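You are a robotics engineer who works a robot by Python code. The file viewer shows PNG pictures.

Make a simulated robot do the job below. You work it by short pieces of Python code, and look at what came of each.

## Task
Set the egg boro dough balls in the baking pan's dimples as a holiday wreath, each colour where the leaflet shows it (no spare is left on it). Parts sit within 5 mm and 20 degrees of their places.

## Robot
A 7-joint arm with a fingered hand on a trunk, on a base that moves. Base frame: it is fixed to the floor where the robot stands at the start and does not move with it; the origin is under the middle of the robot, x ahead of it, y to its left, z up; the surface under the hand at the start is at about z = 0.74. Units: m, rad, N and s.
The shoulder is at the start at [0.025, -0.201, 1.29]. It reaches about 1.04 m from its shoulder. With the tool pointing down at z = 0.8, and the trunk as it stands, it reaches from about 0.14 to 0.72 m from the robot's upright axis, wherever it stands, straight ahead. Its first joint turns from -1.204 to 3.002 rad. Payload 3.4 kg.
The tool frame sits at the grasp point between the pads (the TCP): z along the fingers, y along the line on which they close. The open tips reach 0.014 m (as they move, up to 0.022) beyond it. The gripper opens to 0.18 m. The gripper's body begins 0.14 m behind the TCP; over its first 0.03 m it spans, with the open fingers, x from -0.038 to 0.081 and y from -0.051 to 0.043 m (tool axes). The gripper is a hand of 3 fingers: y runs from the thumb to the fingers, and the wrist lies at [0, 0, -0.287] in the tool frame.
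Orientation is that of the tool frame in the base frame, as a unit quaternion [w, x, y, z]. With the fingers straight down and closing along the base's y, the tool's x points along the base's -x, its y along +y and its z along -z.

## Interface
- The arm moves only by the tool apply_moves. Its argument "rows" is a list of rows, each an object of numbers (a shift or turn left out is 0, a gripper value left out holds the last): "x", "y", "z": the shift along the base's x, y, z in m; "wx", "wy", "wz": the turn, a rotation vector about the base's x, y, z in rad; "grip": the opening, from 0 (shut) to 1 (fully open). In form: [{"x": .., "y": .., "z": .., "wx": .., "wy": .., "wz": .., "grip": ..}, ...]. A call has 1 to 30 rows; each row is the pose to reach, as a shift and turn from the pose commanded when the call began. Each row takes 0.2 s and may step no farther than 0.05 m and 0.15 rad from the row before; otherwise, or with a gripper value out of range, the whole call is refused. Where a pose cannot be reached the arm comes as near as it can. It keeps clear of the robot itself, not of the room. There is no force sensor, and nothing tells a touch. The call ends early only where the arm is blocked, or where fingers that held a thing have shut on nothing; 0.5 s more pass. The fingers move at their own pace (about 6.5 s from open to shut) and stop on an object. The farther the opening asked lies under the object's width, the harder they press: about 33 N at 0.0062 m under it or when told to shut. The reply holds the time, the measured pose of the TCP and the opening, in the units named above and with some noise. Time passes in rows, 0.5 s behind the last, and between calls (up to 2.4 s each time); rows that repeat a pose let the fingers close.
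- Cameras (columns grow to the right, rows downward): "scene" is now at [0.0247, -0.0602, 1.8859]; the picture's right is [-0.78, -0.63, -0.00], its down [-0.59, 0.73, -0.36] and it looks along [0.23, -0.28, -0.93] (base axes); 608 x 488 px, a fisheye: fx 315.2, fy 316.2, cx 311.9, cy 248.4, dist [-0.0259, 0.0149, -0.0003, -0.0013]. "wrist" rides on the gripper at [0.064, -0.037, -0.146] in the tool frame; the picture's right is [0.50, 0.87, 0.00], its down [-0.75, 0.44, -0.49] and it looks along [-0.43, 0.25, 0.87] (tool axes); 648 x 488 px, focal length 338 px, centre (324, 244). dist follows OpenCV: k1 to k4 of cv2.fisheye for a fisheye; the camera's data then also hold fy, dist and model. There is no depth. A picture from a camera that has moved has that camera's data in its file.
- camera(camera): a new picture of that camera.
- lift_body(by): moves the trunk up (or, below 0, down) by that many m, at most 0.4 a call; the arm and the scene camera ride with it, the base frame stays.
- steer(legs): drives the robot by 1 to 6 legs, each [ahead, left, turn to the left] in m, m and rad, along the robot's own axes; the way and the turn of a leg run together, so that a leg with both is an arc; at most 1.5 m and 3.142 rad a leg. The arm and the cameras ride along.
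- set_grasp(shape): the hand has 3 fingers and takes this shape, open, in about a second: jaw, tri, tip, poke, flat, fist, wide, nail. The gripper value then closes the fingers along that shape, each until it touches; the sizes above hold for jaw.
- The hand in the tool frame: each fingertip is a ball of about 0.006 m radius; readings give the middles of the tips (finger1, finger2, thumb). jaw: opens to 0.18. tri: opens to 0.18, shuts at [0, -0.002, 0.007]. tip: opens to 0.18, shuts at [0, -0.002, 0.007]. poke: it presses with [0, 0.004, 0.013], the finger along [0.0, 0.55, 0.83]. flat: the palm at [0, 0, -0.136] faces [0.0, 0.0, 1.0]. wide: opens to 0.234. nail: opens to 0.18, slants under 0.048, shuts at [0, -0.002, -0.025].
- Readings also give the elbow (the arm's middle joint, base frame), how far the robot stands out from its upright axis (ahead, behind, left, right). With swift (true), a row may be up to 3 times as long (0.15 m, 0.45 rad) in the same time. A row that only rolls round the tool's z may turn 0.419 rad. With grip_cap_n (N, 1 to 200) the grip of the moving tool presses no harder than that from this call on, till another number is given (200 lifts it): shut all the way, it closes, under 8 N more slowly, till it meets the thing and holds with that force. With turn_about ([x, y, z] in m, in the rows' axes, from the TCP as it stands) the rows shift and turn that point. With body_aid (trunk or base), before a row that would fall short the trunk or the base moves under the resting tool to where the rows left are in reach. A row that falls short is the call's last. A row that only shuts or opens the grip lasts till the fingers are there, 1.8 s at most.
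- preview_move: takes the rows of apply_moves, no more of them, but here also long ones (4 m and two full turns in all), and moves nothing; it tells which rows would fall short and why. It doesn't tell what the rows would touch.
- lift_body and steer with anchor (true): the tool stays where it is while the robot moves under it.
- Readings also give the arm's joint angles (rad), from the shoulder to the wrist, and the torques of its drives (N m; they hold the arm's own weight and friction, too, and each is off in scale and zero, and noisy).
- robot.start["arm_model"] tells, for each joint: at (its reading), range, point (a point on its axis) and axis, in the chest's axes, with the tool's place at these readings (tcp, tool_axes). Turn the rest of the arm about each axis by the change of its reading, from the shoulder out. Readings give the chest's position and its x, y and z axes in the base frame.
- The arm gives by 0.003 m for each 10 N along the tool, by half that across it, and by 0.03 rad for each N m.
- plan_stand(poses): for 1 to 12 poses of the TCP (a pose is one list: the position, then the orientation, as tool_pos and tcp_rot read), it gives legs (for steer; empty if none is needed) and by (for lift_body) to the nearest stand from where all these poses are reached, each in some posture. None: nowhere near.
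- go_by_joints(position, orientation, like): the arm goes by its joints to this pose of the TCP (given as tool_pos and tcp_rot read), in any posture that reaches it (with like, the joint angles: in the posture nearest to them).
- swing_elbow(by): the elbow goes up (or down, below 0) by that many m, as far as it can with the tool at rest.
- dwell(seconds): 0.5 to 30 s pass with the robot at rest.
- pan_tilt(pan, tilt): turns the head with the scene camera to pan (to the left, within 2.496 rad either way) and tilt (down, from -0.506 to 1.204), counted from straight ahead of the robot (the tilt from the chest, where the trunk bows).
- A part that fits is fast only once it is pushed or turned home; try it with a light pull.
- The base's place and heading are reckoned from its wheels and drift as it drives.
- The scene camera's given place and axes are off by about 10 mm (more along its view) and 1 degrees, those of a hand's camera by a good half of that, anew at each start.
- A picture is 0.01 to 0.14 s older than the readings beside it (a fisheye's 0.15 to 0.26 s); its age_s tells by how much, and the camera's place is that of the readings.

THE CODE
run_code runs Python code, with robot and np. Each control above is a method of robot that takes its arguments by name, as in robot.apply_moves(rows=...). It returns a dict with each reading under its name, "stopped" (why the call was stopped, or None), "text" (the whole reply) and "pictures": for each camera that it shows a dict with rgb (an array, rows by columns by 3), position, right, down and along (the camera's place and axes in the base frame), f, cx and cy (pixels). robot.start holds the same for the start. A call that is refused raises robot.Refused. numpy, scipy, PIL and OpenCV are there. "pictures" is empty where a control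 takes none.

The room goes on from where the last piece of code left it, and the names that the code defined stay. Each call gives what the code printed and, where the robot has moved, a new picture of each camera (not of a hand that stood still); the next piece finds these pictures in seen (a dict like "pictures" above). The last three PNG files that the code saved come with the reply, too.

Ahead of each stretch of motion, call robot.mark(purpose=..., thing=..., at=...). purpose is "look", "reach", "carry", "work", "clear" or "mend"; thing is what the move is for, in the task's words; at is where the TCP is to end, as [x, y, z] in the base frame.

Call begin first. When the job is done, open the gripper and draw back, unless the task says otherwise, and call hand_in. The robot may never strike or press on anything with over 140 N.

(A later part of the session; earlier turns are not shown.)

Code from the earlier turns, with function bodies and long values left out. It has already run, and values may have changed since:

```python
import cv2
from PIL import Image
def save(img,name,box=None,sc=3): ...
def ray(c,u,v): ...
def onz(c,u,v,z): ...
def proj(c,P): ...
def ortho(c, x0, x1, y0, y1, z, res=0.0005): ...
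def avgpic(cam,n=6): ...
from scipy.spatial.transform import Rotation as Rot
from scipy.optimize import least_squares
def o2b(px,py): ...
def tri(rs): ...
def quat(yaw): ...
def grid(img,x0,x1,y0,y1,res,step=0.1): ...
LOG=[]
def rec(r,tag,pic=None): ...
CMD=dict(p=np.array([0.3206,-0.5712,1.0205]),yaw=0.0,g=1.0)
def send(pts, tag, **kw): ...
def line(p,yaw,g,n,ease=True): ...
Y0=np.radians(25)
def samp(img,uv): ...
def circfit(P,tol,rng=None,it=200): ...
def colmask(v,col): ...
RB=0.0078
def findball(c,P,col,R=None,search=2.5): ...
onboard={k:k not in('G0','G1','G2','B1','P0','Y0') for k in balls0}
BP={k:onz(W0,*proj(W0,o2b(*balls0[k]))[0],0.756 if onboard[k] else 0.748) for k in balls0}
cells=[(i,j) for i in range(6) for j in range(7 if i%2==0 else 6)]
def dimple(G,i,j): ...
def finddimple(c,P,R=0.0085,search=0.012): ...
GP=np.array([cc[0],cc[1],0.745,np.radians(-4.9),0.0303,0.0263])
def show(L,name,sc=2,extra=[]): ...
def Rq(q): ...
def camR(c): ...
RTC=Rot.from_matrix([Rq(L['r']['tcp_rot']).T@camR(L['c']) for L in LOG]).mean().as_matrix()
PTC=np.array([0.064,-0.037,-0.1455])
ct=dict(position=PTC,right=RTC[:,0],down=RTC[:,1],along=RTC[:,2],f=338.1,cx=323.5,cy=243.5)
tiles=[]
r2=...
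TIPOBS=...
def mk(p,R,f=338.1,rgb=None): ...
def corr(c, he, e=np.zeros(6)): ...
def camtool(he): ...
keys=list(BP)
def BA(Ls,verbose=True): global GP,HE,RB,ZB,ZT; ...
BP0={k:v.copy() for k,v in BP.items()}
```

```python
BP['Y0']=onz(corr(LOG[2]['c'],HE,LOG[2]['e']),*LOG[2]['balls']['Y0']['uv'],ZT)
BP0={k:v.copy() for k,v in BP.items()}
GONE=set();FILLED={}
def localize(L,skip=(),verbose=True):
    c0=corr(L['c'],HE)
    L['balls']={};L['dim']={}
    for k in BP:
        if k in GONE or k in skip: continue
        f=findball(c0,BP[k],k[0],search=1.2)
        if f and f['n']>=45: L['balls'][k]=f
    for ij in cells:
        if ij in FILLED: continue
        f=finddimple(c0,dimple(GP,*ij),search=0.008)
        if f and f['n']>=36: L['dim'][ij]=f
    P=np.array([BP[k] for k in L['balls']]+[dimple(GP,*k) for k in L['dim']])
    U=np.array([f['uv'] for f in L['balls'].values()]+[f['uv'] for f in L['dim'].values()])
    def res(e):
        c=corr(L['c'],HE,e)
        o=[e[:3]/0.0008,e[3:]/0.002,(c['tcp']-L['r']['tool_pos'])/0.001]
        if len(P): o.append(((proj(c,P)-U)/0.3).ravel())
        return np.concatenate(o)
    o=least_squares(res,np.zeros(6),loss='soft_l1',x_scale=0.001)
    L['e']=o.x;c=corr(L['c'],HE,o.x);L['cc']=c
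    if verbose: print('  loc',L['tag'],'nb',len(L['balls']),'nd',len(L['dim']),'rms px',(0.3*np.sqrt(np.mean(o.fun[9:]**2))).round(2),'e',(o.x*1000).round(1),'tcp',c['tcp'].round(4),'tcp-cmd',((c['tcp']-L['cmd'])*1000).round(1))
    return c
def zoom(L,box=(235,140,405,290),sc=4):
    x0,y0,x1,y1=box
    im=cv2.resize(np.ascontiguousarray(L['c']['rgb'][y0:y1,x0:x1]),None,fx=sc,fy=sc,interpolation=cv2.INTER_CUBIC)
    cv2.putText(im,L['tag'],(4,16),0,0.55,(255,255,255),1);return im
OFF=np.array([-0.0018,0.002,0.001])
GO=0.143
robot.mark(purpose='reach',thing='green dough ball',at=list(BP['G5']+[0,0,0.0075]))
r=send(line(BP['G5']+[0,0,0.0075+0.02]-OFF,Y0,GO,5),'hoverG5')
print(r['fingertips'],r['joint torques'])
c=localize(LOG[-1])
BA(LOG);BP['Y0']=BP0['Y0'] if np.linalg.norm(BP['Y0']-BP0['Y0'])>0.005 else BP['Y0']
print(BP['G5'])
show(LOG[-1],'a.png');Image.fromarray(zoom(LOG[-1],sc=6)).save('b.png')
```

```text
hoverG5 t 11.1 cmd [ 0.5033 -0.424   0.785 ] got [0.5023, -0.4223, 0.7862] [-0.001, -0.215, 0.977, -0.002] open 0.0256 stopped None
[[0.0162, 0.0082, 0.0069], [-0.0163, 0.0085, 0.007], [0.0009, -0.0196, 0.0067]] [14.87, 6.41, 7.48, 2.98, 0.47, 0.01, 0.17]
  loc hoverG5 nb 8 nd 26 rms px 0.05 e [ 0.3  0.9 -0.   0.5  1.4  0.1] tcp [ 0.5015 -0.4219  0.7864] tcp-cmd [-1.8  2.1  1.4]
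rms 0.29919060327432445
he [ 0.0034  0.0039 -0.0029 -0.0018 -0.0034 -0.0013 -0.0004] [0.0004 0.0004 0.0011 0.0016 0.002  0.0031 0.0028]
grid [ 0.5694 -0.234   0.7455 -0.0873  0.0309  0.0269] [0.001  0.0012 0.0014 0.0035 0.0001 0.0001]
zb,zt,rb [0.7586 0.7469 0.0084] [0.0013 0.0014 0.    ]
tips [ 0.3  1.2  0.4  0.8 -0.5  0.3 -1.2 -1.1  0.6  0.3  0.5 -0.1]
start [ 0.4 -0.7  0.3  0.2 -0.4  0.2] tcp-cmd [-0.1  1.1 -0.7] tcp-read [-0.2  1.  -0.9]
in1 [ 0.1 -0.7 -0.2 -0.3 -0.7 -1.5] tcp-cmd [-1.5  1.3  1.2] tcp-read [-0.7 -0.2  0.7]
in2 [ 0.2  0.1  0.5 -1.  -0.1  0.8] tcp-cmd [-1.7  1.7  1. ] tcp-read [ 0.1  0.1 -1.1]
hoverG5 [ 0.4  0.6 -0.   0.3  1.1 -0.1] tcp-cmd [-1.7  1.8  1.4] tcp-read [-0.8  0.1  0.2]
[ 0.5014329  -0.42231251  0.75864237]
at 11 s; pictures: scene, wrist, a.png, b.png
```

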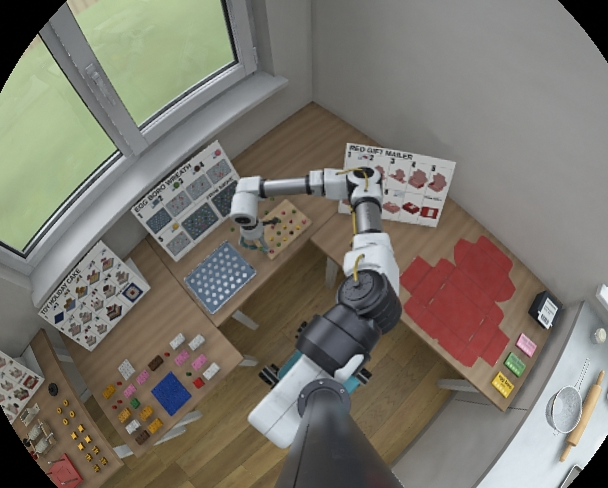

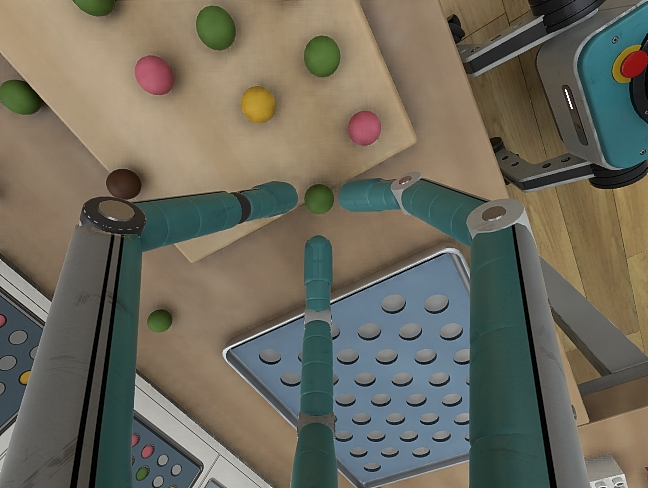

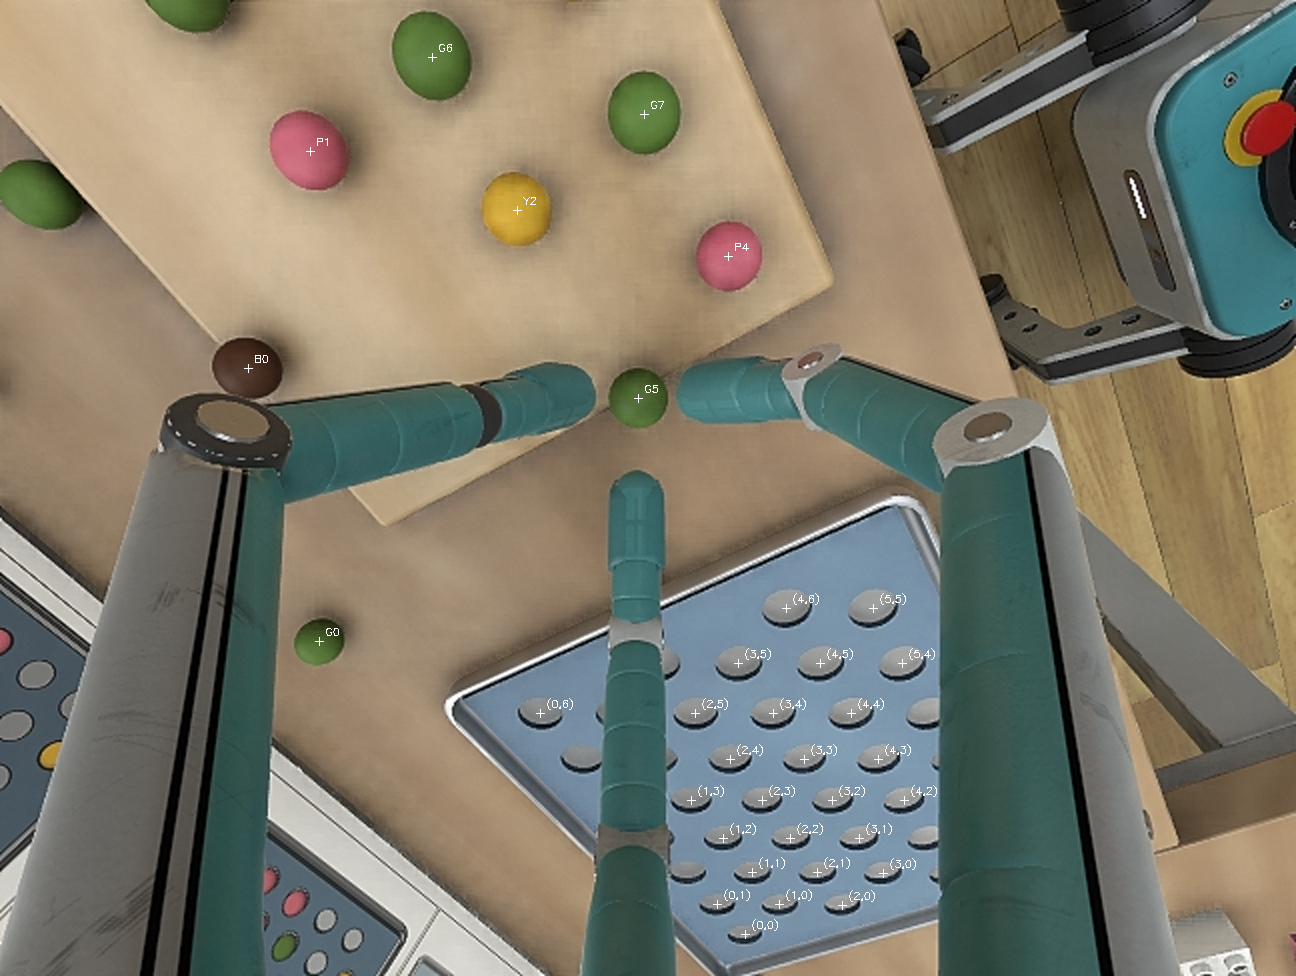

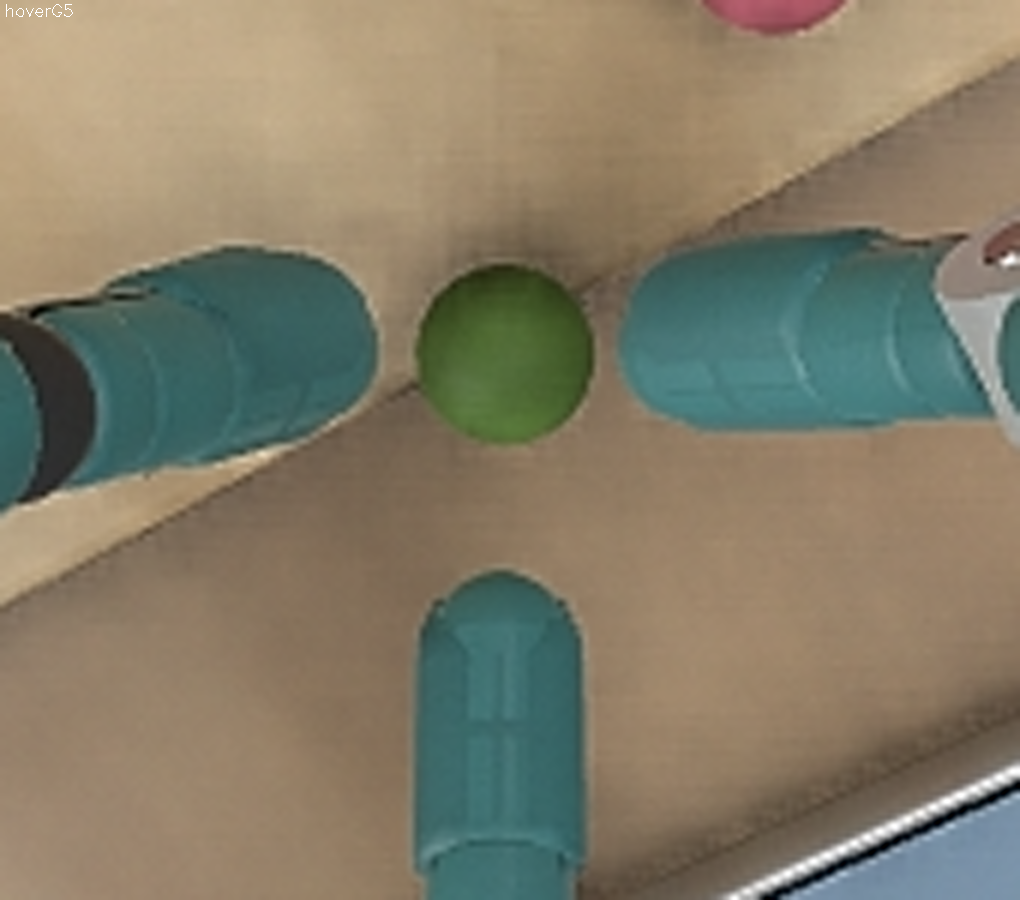

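```python
GC=np.array([0,-0.0005,0.007])
c=localize(LOG[-1])
tgt=CMD['p']+(BP['G5']-(c['tcp']+c['Rt']@GC))
r=send(line(tgt,Y0,GO,4),'downG5')
c=localize(LOG[-1]);print(r['joint torques'],'ball in tool',c['Rt'].T@(BP['G5']-c['tcp']))
r=send([(CMD['p'],Y0,0.0)],'closeG5',grip_cap_n=4)
print(r['text'])
def inhand(L,col):
    ct=camtool(HE);ct['rgb']=L['c']['rgb']
    f=findball(ct,GC,col,search=1.5)
    if f is None: return None
    return ct['position']+ray(ct,*f['uv'])*RB/np.sin(f['ang']),f
c=localize(LOG[-1],skip=['G5']);print(inhand(LOG[-2],'G'),inhand(LOG[-1],'G'))
Image.fromarray(np.hstack([zoom(LOG[-2]),zoom(LOG[-1])])).save('a.png')
```

```text
loc hoverG5 nb 8 nd 26 rms px 0.04 e [ 0.4  0.6 -0.   0.3  0.9 -0. ] tcp [ 0.5015 -0.4222  0.7864] tcp-cmd [-1.7  1.8  1.4]
downG5 t 12.2 cmd [ 0.503  -0.4236  0.7642] got [0.5024, -0.4213, 0.7662] [-0.001, -0.215, 0.977, -0.002] open 0.0257 stopped None
  loc downG5 nb 7 nd 23 rms px 0.05 e [-0.5 -0.2  0.   0.6  0.7  1. ] tcp [ 0.5013 -0.4215  0.7664] tcp-cmd [-1.7  2.1  2.2]
[14.98, 5.92, 7.15, 2.47, 0.38, -0.05, 0.09] ball in tool [ 0.00015804 -0.00074414  0.00780786]
closeG5 t 13.3 cmd [ 0.503  -0.4236  0.7642] got [0.5026, -0.4215, 0.766] [0.0, -0.215, 0.977, -0.002] open 0.0146 stopped None
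t: 13.3
tool_pos: [0.5026, -0.4215, 0.766]
tcp_rot: [0.0, -0.215, 0.977, -0.002]
opening: 0.0146
shape: jaw
fingertips: [[0.012, 0.0069, 0.0077], [-0.0103, 0.0059, 0.0074], [0.0001, -0.0118, 0.0072]]
joint angles: [0.878, 0.927, -1.199, 1.639, -2.002, 1.393, 1.808]
joint torques: [14.44, 6.49, 7.16, 3.04, 0.5, 0.0, 0.14]
elbow: [0.2514, -0.6605, 1.1322]
joints allow a turn about the tool's z of: [1.222, -4.887]
trunk travel left (down, up): [-0.396, 0.146]
robot x, y, heading: [0.0276, -0.1697, -0.008]
stands out: [0.569, 0.271, 0.26, 0.578]
chest position: [0.0332, -0.1755, 1.2901]
chest axes: [[0.9998, -0.0008, -0.0183], [0.0009, 1.0, 0.0049], [0.0183, -0.0049, 0.9998]]
head pan, tilt: [-0.89, 1.201]
  loc closeG5 nb 6 nd 22 rms px 0.06 e [-0.5 -0.1  0.1  0.7  0.7  1. ] tcp [ 0.5015 -0.4218  0.7662] tcp-cmd [-1.5  1.8  2. ]
(array([-0.0000993 , -0.00058974,  0.0084917 ]), {'uv': array([316.99102627, 212.70424107]), 'ang': np.float64(0.048236013523580215), 'n': 65}) (array([-0.00005489,  0.00025885,  0.00772528]), {'uv': array([318.45078013, 214.01618701]), 'ang': np.float64(0.04838994082808126), 'n': 49})
at 13 s; pictures: scene, wrist, a.png
```

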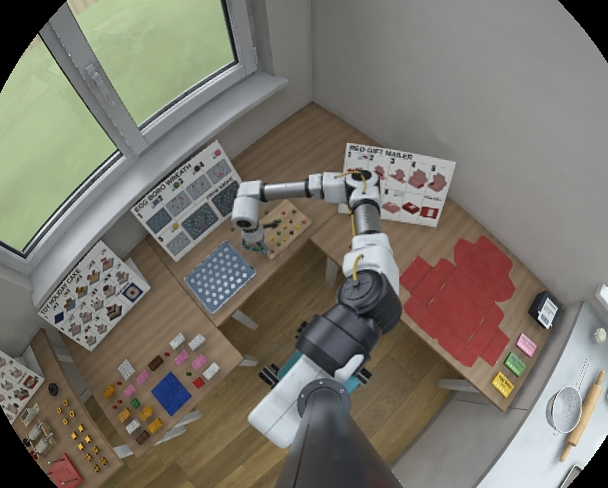

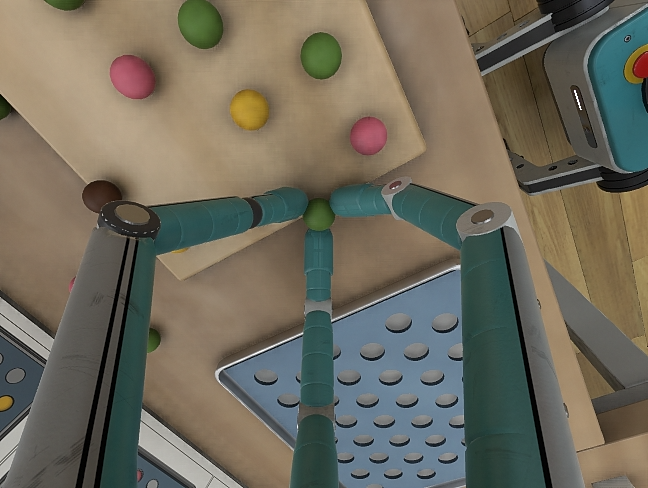

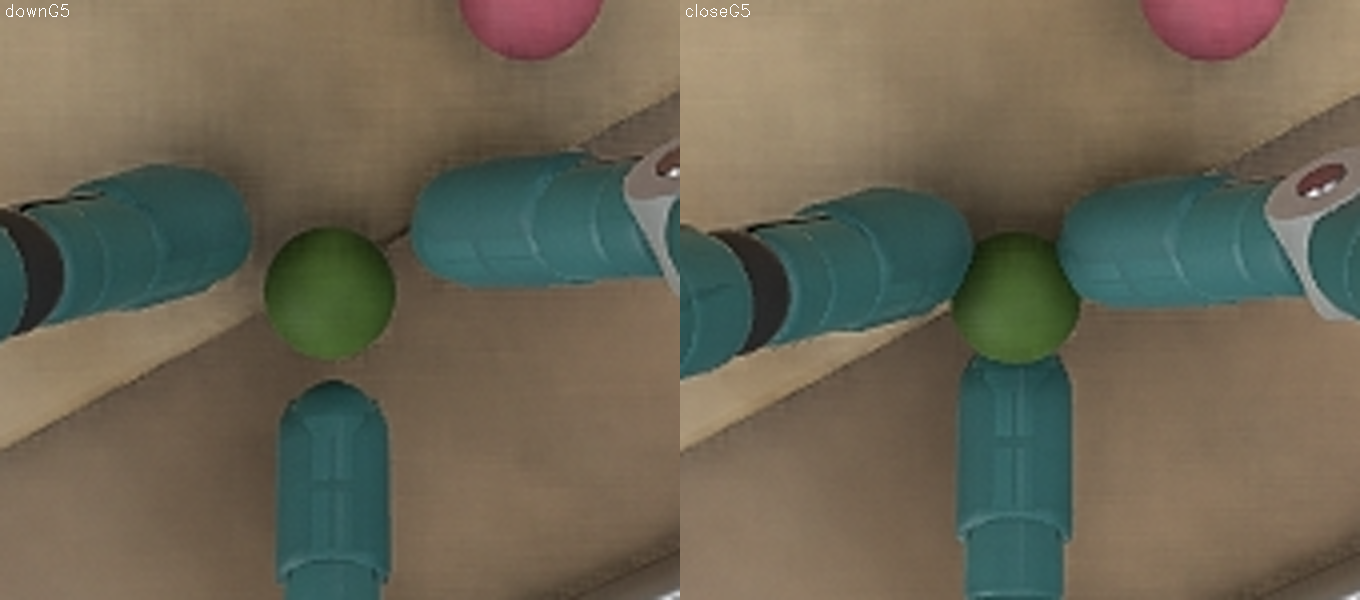

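```python
YP=GP[3]+np.radians(30)
def arc(p,yaw,g=None,g_from=0,lift=(0.004,0.012,0.022),ztop=0.81,speed=0.032):
    p=np.array(p,float);p0=CMD['p'];y0=CMD['yaw']
    pts=[(p0+[0,0,h],y0,None) for h in lift]
    a=pts[-1][0];D=np.linalg.norm((p-a)[:2])
    n=int(max(np.ceil(D*1.5/speed/1.25),np.ceil(abs(yaw-y0)*1.6/0.14),5))+1
    for i in range(1,n+1):
        t=i/n;w=t*t*(3-2*t)
        z=(1-t)**3*a[2]+3*t*(1-t)*ztop+t**3*p[2]
        pts.append((np.r_[a[:2]+(p-a)[:2]*w,z],y0+(yaw-y0)*w,g))
    return pts
ZREL=GP[2]+0.0135+0.0012   # TCP height at release: tips about 1 mm over the mat
OFF=np.array([-0.0016,0.002,0.0015])
ij=(2,1);D=dimple(GP,*ij);GONE.add('G5')
robot.mark(purpose='carry',thing='green dough ball',at=[D[0],D[1],ZREL])
r=send(arc(np.r_[D[:2],ZREL+0.02]-OFF,YP),'over21')
c=localize(LOG[-1]);h=inhand(LOG[-1],'G');print(h,r['fingertips'],r['joint torques'])
print('ball',c['tcp']+c['Rt']@h[0],'dimple',D)
show(LOG[-1],'a.png')
```

```text
over21 t 16.6 cmd [ 0.5764 -0.1745  0.7787] got [0.5744, -0.172, 0.7802] [0.0, -0.216, 0.976, 0.0] open 0.0147 stopped None
  loc over21 nb 0 nd 19 rms px 0.08 e [-1.  -0.4  0.1  0.1 -0.2 -1. ] tcp [ 0.5737 -0.173   0.7804] tcp-cmd [-2.7  1.5  1.6]
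(array([0.0003631 , 0.00019255, 0.0066866 ]), {'uv': array([318.70972498, 214.16026915]), 'ang': np.float64(0.04870232853127541), 'n': 39}) [[0.012, 0.0069, 0.0077], [-0.0103, 0.0059, 0.0074], [0.0001, -0.0118, 0.0072]] [20.47, 0.06, 6.73, 3.94, 0.49, 0.01, 0.16]
ball [ 0.57328736 -0.17295132  0.77367292] dimple [ 0.57482762 -0.17245102  0.74552743]
at 17 s; pictures: scene, wrist, a.png
```

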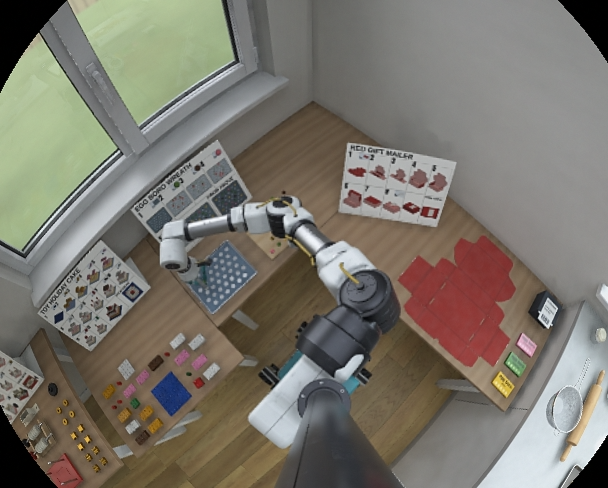

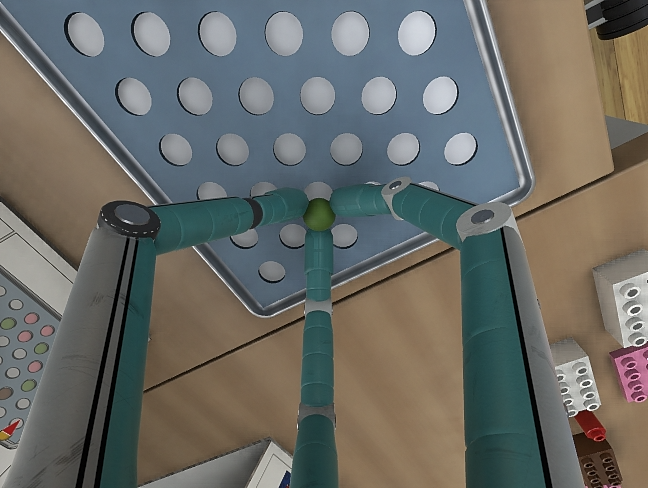

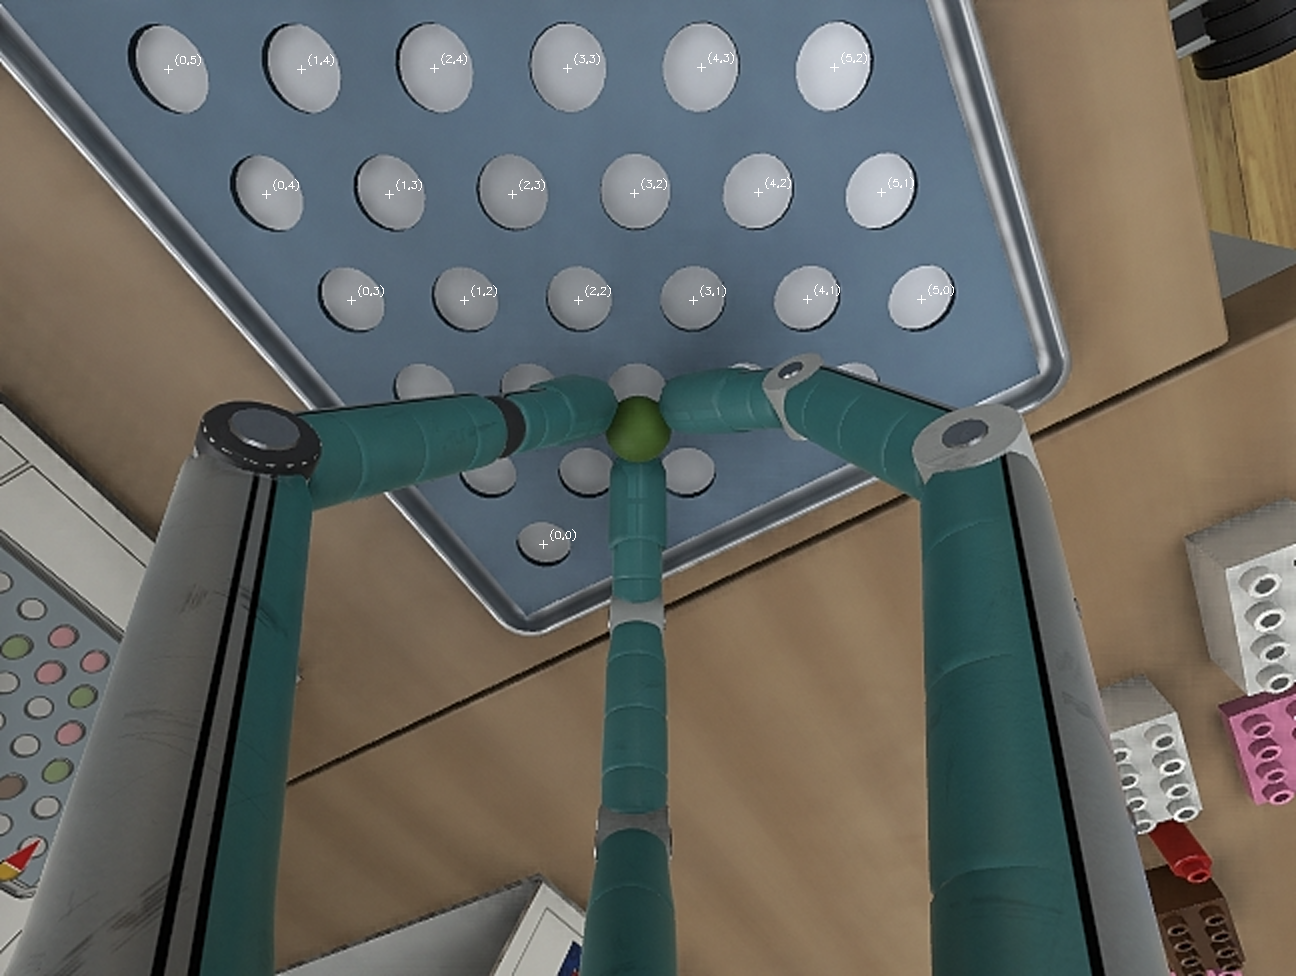

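```python
def held(L,col,z=0.0076):
    h=inhand(L,col)
    if h is None: return None
    return onz(camtool(HE),*h[1]['uv'],z)
hb=held(LOG[-1],'G');b=c['tcp']+c['Rt']@hb
tgt=CMD['p']+np.r_[(D-b)[:2],ZREL-0.0005-c['tcp'][2]]
r=send(line(tgt,YP,None,4),'down21')
c=localize(LOG[-1]);hb=held(LOG[-1],'G');print(r['joint torques'],r['fingertips'],hb, None if hb is None else c['tcp']+c['Rt']@hb-D)
GR=0.125
robot.mark(purpose='clear',thing='green dough ball',at=list(c['tcp']+[0,0,0.022]))
r=send([(CMD['p'],YP,GR)],'open21');FILLED[ij]='G'
c=localize(LOG[-1]);h=inhand(LOG[-1],'G');print(r['fingertips'],h,c['tcp']+c['Rt']@h[0]-D)
Image.fromarray(np.hstack([zoom(LOG[-2]),zoom(LOG[-1])])).save('a.png')
```

```text
down21 t 17.7 cmd [ 0.5777 -0.1743  0.7581] got [0.5757, -0.1727, 0.7606] [0.001, -0.216, 0.976, 0.001] open 0.0147 stopped None
  loc down21 nb 0 nd 16 rms px 0.08 e [-1.7 -0.5  0.1  0.2  0.1 -1. ] tcp [ 0.5744 -0.1733  0.7603] tcp-cmd [-3.3  1.   2.2]
[20.15, -1.16, 6.48, 3.59, 0.43, -0.02, 0.08] [[0.012, 0.0069, 0.0077], [-0.0103, 0.0059, 0.0074], [0.0001, -0.0118, 0.0072]] [0.00016477 0.00033324 0.0076    ] [-0.00066493 -0.00058544  0.00715744]
open21 t 18.7 cmd [ 0.5777 -0.1743  0.7581] got [0.5757, -0.1726, 0.7606] [0.002, -0.216, 0.976, 0.001] open 0.0216 stopped None
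  loc open21 nb 0 nd 17 rms px 0.08 e [-1.5 -0.5  0.1  0.5  0.3 -0.6] tcp [ 0.5745 -0.1732  0.7603] tcp-cmd [-3.3  1.1  2.2]
[[0.0153, 0.0077, 0.0063], [-0.0131, 0.0075, 0.0072], [0.0005, -0.0166, 0.0075]] (array([ 0.00176089, -0.00099757,  0.00905417]), {'uv': array([318.1027952 , 209.00172966]), 'ang': np.float64(0.04830219498592037), 'n': 45}) [-0.00152029 -0.00236282  0.00569584]
at 19 s; pictures: scene, wrist, a.png
```

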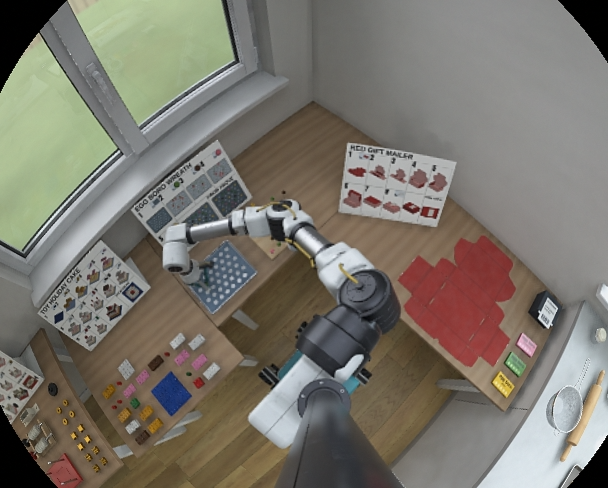

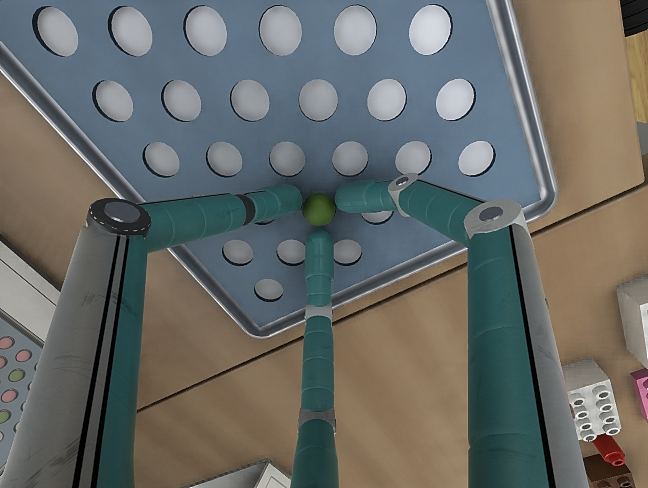

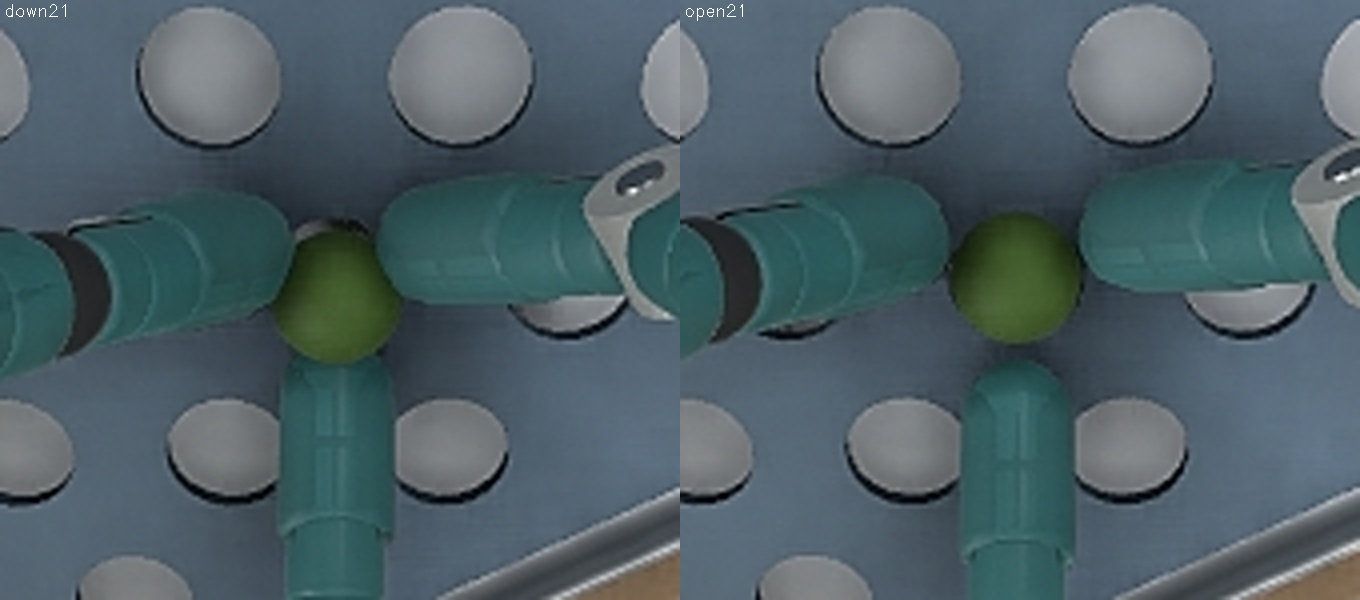

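```python
NAME=dict(G='green',B='brown',P='pink',Y='yellow')
def clearance(k,yaw,rt=0.0192):
    m=1
    for a in (-90,30,150):
        u=np.array([np.cos(yaw+np.radians(a)),np.sin(yaw+np.radians(a)),0])
        for t in np.linspace(0,0.03,16):
            p=BP[k]+u*(rt+t*np.sin(0.45))+[0,0,t*np.cos(0.45)]
            for o in BP:
                if o!=k and o not in GONE: m=min(m,np.linalg.norm(p-BP[o])-RB-0.007)
    return m
def bestyaw(k):
    ys=YP+np.radians(np.arange(-60,61,2));cl=np.array([clearance(k,y) for y in ys])
    sc=np.minimum(cl,0.005)-0.002*np.abs(ys-YP)
    i=sc.argmax();return ys[i],cl[i]
for k in BP:
    if k not in GONE:
        y,cl=bestyaw(k);print(k,round(np.degrees(y)),round(cl*1000,1),round(clearance(k,YP)*1000,1))
OFFB=np.array([-0.0017,0.0015,0.0014])
def reach(k):
    yaw,cl=bestyaw(k)
    robot.mark(purpose='reach',thing=NAME[k[0]]+' dough ball',at=list(BP[k]+[0,0,0.008]))
    r=send(arc(BP[k]+[0,0,0.008+0.02]-OFFB,yaw,GO),'hover'+k)
    assert r['stopped'] is None
    L=LOG[-1];c=localize(L)
    f=findball(c,BP[k],k[0],search=1.5)
    P=onz(c,*f['uv'],BP[k][2]);print('  ball seen off by',((P-BP[k])*1000).round(1),f['n'])
    return c,P
c,P=reach('G7')
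def placed(L):
    c=L['cc'];out={}
    for ij,col in FILLED.items():
        D=dimple(GP,*ij);f=findball(c,D+[0,0,0.006],col,search=1.2)
        if f: out[ij]=(((onz(c,*f['uv'],D[2]+0.006)-D)[:2]*1000).round(1).tolist(),f['n'])
    return out
print(placed(LOG[-1]))
show(LOG[-1],'a.png')
```

```text
G0 25 20.4 20.4
G1 25 27.2 27.2
G2 25 27.1 27.1
G3 -9 5.2 -0.2
G4 25 6.2 6.2
G6 35 1.2 0.5
G7 27 5.1 4.4
B0 25 16.9 16.9
B1 25 20.1 20.1
B2 27 5.6 4.9
P0 25 20.2 20.2
P1 51 5.0 0.6
P2 25 13.5 13.5
P3 5 5.2 2.1
P4 25 6.2 6.2
P5 25 5.3 5.3
Y0 25 33.8 33.8
Y1 39 5.2 2.8
Y2 53 5.2 1.2
Y3 15 1.8 0.4
Y4 23 3.3 2.7
Y5 23 3.0 2.4
hoverG7 t 22.6 cmd [ 0.4614 -0.48    0.7852] got [0.4619, -0.4777, 0.7883] [-0.001, -0.234, 0.972, 0.001] open 0.0267 stopped None
  loc hoverG7 nb 14 nd 24 rms px 0.08 e [-0.2 -0.5  0.5  0.5  0.3 -1.6] tcp [ 0.4606 -0.4781  0.7873] tcp-cmd [-0.8  1.9  2. ]
  ball seen off by [0. 0. 0.] 72
{(2, 1): ([-2.0, -3.4], 43)}
at 23 s; pictures: scene, wrist, a.png
```

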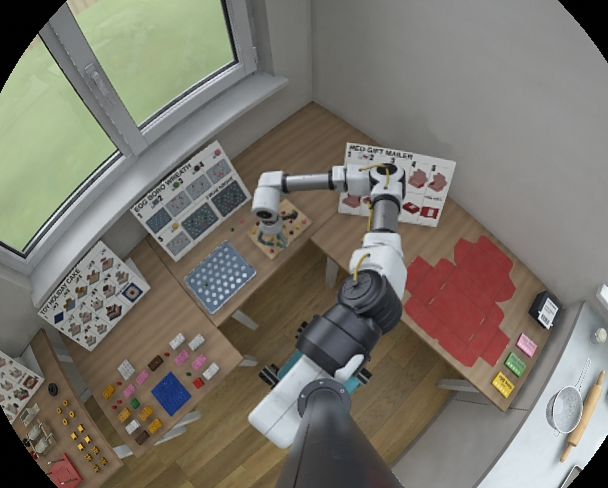

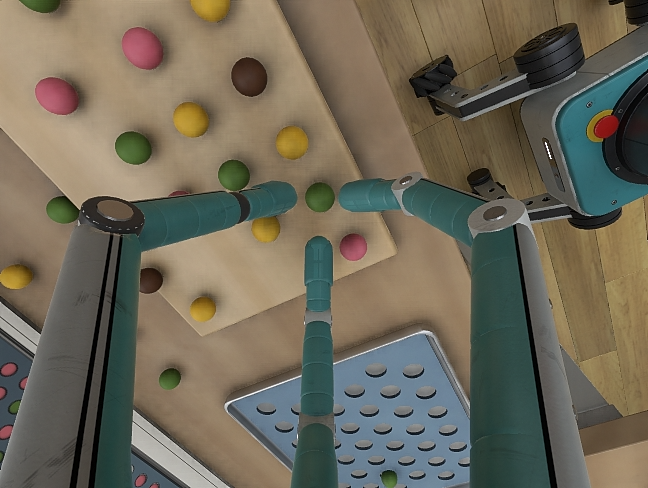

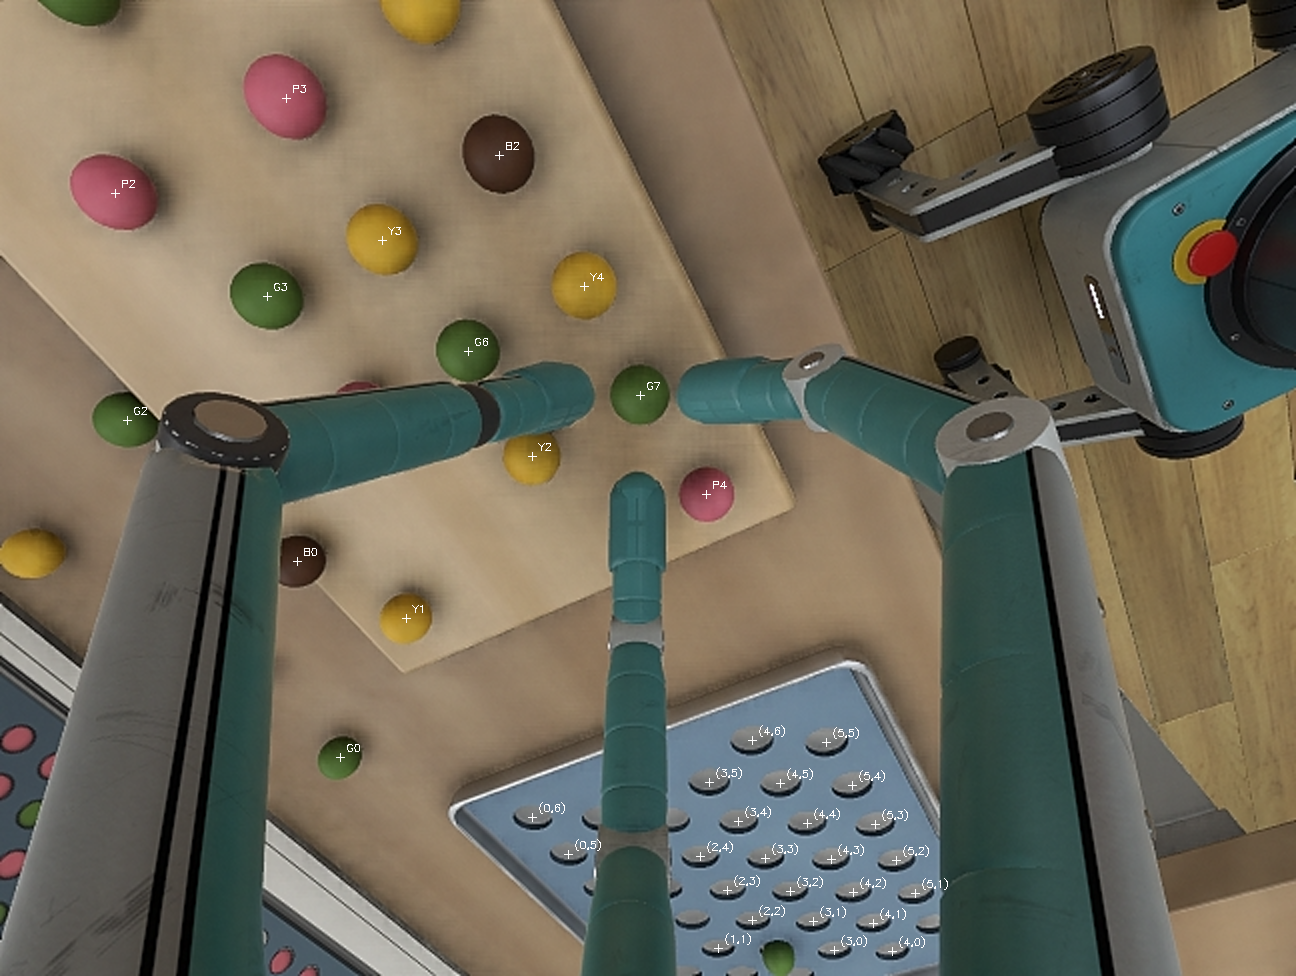

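```python
GC=np.array([0,-0.0001,0.009])
ZIN=0.0054
ST={}
def grasp(k,c,P):
    yaw=CMD['yaw']
    tgt=CMD['p']+(P-(c['tcp']+c['Rt']@GC))+[0,0,-0.0006]
    r=send(line(tgt,yaw,None,4)+[(tgt,yaw,0.0)],'grip'+k)
    assert r['stopped'] is None
    GONE.add(k);L=LOG[-1];c=localize(L)
    ST['z']=c['tcp'][2]-P[2];ST['hb']=held(L,k[0],ST['z']);print('  held',ST['hb'],r['fingertips'])
    assert 0.012<r['opening']<0.018
OFFP=np.array([-0.0027,0.0015,0.0016])
def carry(col,ij):
    D=dimple(GP,*ij);z=max(D[2]+ZIN+ST['z'],D[2]+0.0141)
    robot.mark(purpose='carry',thing=NAME[col]+' dough ball',at=[D[0],D[1],z])
    r=send(arc(np.r_[D[:2],z+0.02]-OFFP,YP),'over%d%d'%ij)
    assert r['stopped'] is None and 0.012<r['opening']<0.018
    L=LOG[-1];c=localize(L);hb=held(L,col,ST['z']);print('  held',hb)
    if hb is None: hb=ST['hb']
    if hb is None: hb=np.array([0,0,ST['z']])
    assert np.linalg.norm(hb[:2])<0.0025 and len(L['dim'])>=4
    b=c['tcp']+c['Rt']@hb;d=np.r_[(D-b)[:2],z-c['tcp'][2]]+[0.0005,0.0004,-0.0005]
    assert np.linalg.norm(d[:2])<0.005
    tgt=CMD['p']+d
    pts=line(tgt,YP,None,4)
    pts=[(np.r_[tgt[:2] if i else (tgt[:2]+p[:2])/2,p[2]],y,g) for i,(p,y,g) in enumerate(pts)]
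    r=send(pts,'down%d%d'%ij)
    assert r['stopped'] is None
    c=localize(LOG[-1]);print('  ball-dimple',((c['tcp']+c['Rt']@hb-D)*1000).round(1),r['joint torques'])
    robot.mark(purpose='clear',thing=NAME[col]+' dough ball',at=list(c['tcp']+[0,0,0.022]))
    r=send([(CMD['p'],YP,GR)],'open%d%d'%ij);FILLED[ij]=col
    localize(LOG[-1]);print('  placed',placed(LOG[-1]))
    assert r['opening']>0.02
def placed(L):
    c=L['cc'];out={}
    for ij,col in FILLED.items():
        D=dimple(GP,*ij);f=findball(c,D+[0,0,ZIN],col,search=1.2)
        if f: out[ij]=(((onz(c,*f['uv'],D[2]+ZIN)-D)[:2]*1000).round(1).tolist(),f['n'])
    return out
def sheet(n,name='a.png'):
    t=[zoom(L,sc=2.5) for L in LOG[-n:]]
    while len(t)%3: t.append(np.zeros_like(t[0]))
    Image.fromarray(np.vstack([np.hstack(t[i:i+3]) for i in range(0,len(t),3)])).save(name)
grasp('G7',c,P);carry('G',(0,2))
c,P=reach('G3')
sheet(6)
```

```text
gripG7 t 24.9 cmd [ 0.4605 -0.4803  0.765 ] got [0.4589, -0.478, 0.767] [-0.001, -0.234, 0.972, 0.0] open 0.015 stopped None
  loc gripG7 nb 10 nd 16 rms px 0.1 e [ 0.2 -0.4  0.5  0.5  0.7  0.4] tcp [ 0.4589 -0.4786  0.7668] tcp-cmd [-1.6  1.7  1.8]
  held [-0.00085527  0.00002908  0.00815604] [[0.0106, 0.0064, 0.0076], [-0.0116, 0.0063, 0.0064], [0.001, -0.0132, 0.0073]]
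over02 t 28.7 cmd [ 0.6284 -0.2094  0.778 ] got [0.6257, -0.2073, 0.7804] [0.002, -0.216, 0.976, 0.001] open 0.0134 stopped None
  loc over02 nb 0 nd 21 rms px 0.11 e [-1.2 -0.1  0.2  1.4  0.6  1.1] tcp [ 0.6251 -0.208   0.7798] tcp-cmd [-3.4  1.4  1.8]
  held [-0.00047488  0.00007182  0.00815604]
down02 t 29.9 cmd [ 0.6291 -0.2092  0.7573] got [0.6282, -0.2073, 0.7598] [0.002, -0.215, 0.977, 0.0] open 0.0129 stopped None
  loc down02 nb 0 nd 14 rms px 0.1 e [-1.3 -0.5  0.   0.5  0.1  0.4] tcp [ 0.6266 -0.2075  0.7607] tcp-cmd [-2.5  1.7  3.4]
  ball-dimple [1.3 0.7 7. ] [20.62, -0.3, 5.41, 3.49, 0.43, -0.13, 0.11]
open02 t 31.3 cmd [ 0.6291 -0.2092  0.7573] got [0.6281, -0.2068, 0.7598] [-0.002, -0.216, 0.976, -0.001] open 0.024 stopped None
  loc open02 nb 0 nd 13 rms px 0.08 e [-2.1 -0.2 -0.   0.3 -0.1 -0.6] tcp [ 0.6265 -0.2069  0.7606] tcp-cmd [-2.6  2.3  3.3]
  placed {(0, 2): ([1.0, -0.9], 59)}
hoverG3 t 35.4 cmd [ 0.528  -0.5561  0.7852] got [0.5273, -0.5542, 0.7875] [-0.001, 0.079, 0.997, 0.003] open 0.0242 stopped None
  loc hoverG3 nb 17 nd 7 rms px 0.11 e [ 0.1  0.7  0.6  0.2 -0.8  0.4] tcp [ 0.5267 -0.5537  0.7866] tcp-cmd [-1.3  2.4  1.4]
  ball seen off by [0. 0. 0.] 72
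at 35 s; pictures: scene, wrist, a.png
```

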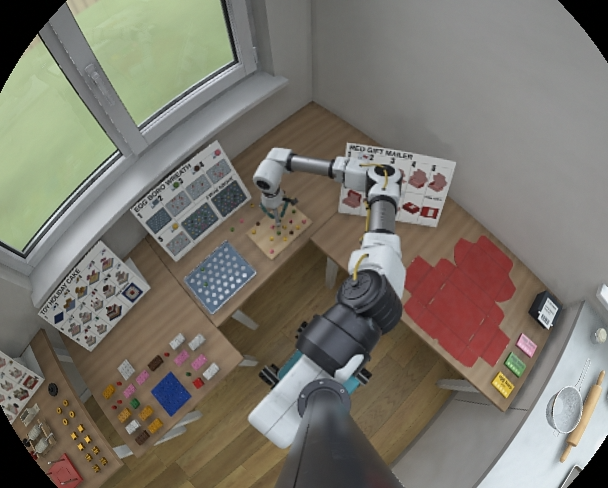

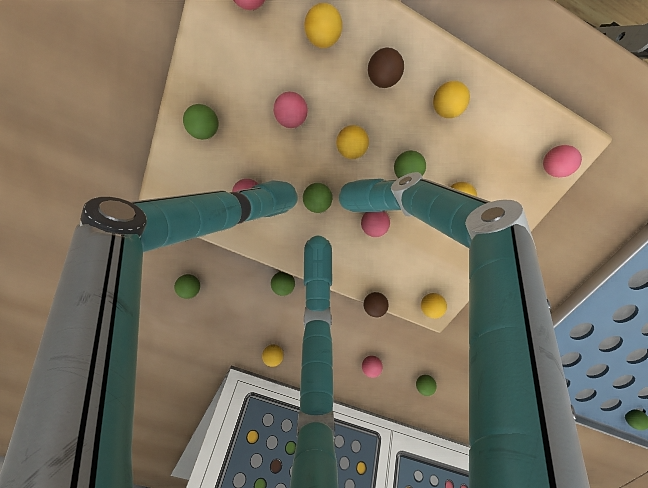

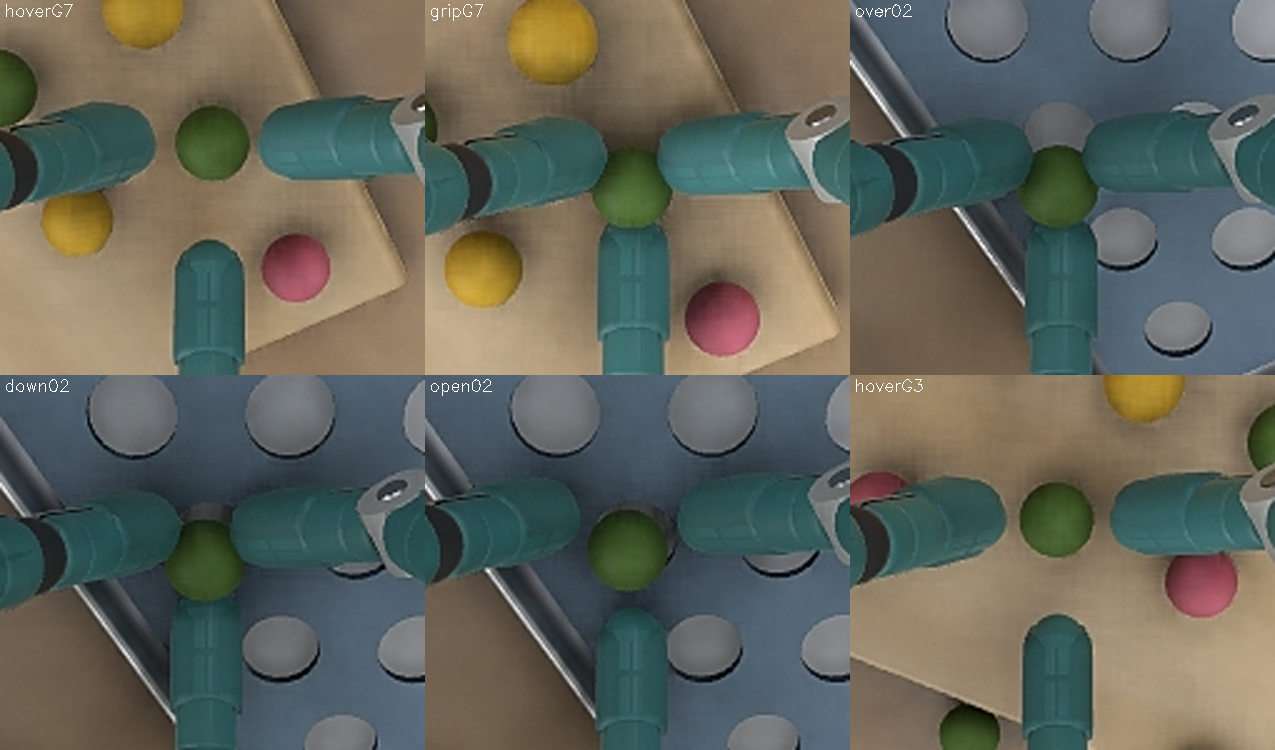

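```python
for L in LOG[3:]:
    h=inhand(L,'G')
    print(L['tag'],L['r']['joint torques'],L['r']['opening'],L['r']['fingertips'],None if h is None else (h[0].round(4),h[1]['uv'].round(1),h[1]['n']))
for k in ('G6',):
    GONE.add('G3');print([(int(np.degrees(y)),round(1000*clearance(k,y,0.0175),1)) for y in YP+np.radians(np.arange(-60,61,6))]);GONE.discard('G3')
Image.fromarray(grid(ortho(LOG[-1]['cc'],0.54,0.66,-0.64,-0.44,ZB-RB,0.0002),0.54,0.66,-0.64,-0.44,0.0002,0.02)).save('a.png')
```

```text
hoverG5 [14.87, 6.41, 7.48, 2.98, 0.47, 0.01, 0.17] 0.0256 [[0.0162, 0.0082, 0.0069], [-0.0163, 0.0085, 0.007], [0.0009, -0.0196, 0.0067]] (array([-0.    ,  0.0001,  0.0281]), array([318.8, 198.7]), 69)
downG5 [14.98, 5.92, 7.15, 2.47, 0.38, -0.05, 0.09] 0.0257 [[0.0162, 0.0082, 0.0069], [-0.0163, 0.0085, 0.007], [0.0009, -0.0196, 0.0067]] (array([-0.0001, -0.0006,  0.0086]), array([317. , 212.7]), 66)
closeG5 [14.44, 6.49, 7.16, 3.04, 0.5, 0.0, 0.14] 0.0146 [[0.012, 0.0069, 0.0077], [-0.0103, 0.0059, 0.0074], [0.0001, -0.0118, 0.0072]] (array([0.0001, 0.0002, 0.0075]), array([318.5, 214. ]), 48)
over21 [20.47, 0.06, 6.73, 3.94, 0.49, 0.01, 0.16] 0.0147 [[0.012, 0.0069, 0.0077], [-0.0103, 0.0059, 0.0074], [0.0001, -0.0118, 0.0072]] (array([0.0003, 0.0002, 0.0067]), array([318.7, 214.2]), 40)
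down21 [20.15, -1.16, 6.48, 3.59, 0.43, -0.02, 0.08] 0.0147 [[0.012, 0.0069, 0.0077], [-0.0103, 0.0059, 0.0074], [0.0001, -0.0118, 0.0072]] (array([0.0004, 0.0002, 0.0069]), array([318.7, 213.9]), 38)
open21 [20.23, -0.77, 6.44, 3.67, 0.5, 0.06, 0.11] 0.0216 [[0.0153, 0.0077, 0.0063], [-0.0131, 0.0075, 0.0072], [0.0005, -0.0166, 0.0075]] (array([ 0.0018, -0.001 ,  0.009 ]), array([318.1, 209. ]), 44)
hoverG7 [12.63, 9.21, 7.34, 2.22, 0.46, -0.01, 0.07] 0.0267 [[0.0159, 0.0086, 0.007], [-0.0162, 0.0096, 0.0064], [0.0, -0.0192, 0.0076]] (array([0.0009, 0.    , 0.0287]), array([319.5, 197. ]), 72)
gripG7 [12.51, 9.25, 7.55, 2.57, 0.58, 0.06, 0.09] 0.015 [[0.0106, 0.0064, 0.0076], [-0.0116, 0.0063, 0.0064], [0.001, -0.0132, 0.0073]] (array([-0.0013,  0.0003,  0.0093]), array([317.3, 214.7]), 39)
over02 [21.65, -0.39, 6.78, 3.05, 0.5, -0.01, 0.09] 0.0134 [[0.0106, 0.0064, 0.0076], [-0.01, 0.0071, 0.0071], [0.001, -0.0132, 0.0073]] (array([-0.0009,  0.0003,  0.0091]), array([317.7, 214.1]), 43)
down02 [20.62, -0.3, 5.41, 3.49, 0.43, -0.13, 0.11] 0.0129 [[0.0106, 0.0064, 0.0076], [-0.0112, 0.0055, 0.0073], [0.001, -0.0132, 0.0073]] (array([-0.0009, -0.0004,  0.0089]), array([316.5, 213.7]), 44)
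open02 [20.58, -0.16, 5.9, 3.2, 0.44, 0.01, 0.08] 0.024 [[0.0158, 0.009, 0.0071], [-0.0149, 0.0082, 0.0066], [-0.0001, -0.0203, 0.0072]] (array([-0.0004, -0.0013,  0.0121]), array([315.6, 209.7]), 59)
hoverG3 [14.14, 10.4, 8.09, 2.43, 0.62, 0.06, 0.12] 0.0242 [[0.0172, 0.0099, 0.0092], [-0.017, 0.0084, 0.0081], [0.0001, -0.0189, 0.0074]] (array([ 0.0002, -0.0011,  0.0279]), array([317.2, 197.5]), 72)
[(-35, np.float64(2.2)), (-29, np.float64(2.4)), (-23, np.float64(2.1)), (-17, np.float64(0.8)), (-11, np.float64(-0.2)), (-5, np.float64(-0.7)), (0, np.float64(-0.7)), (6, np.float64(-0.3)), (12, np.float64(0.6)), (18, np.float64(1.9)), (24, np.float64(2.0)), (30, np.float64(2.2)), (36, np.float64(2.2)), (42, np.float64(1.3)), (48, np.float64(0.8)), (54, np.float64(0.9)), (60, np.float64(1.4)), (66, np.float64(2.4)), (72, np.float64(3.2)), (78, np.float64(2.5)), (84, np.float64(2.2))]
at 35 s; pictures: a.png
```

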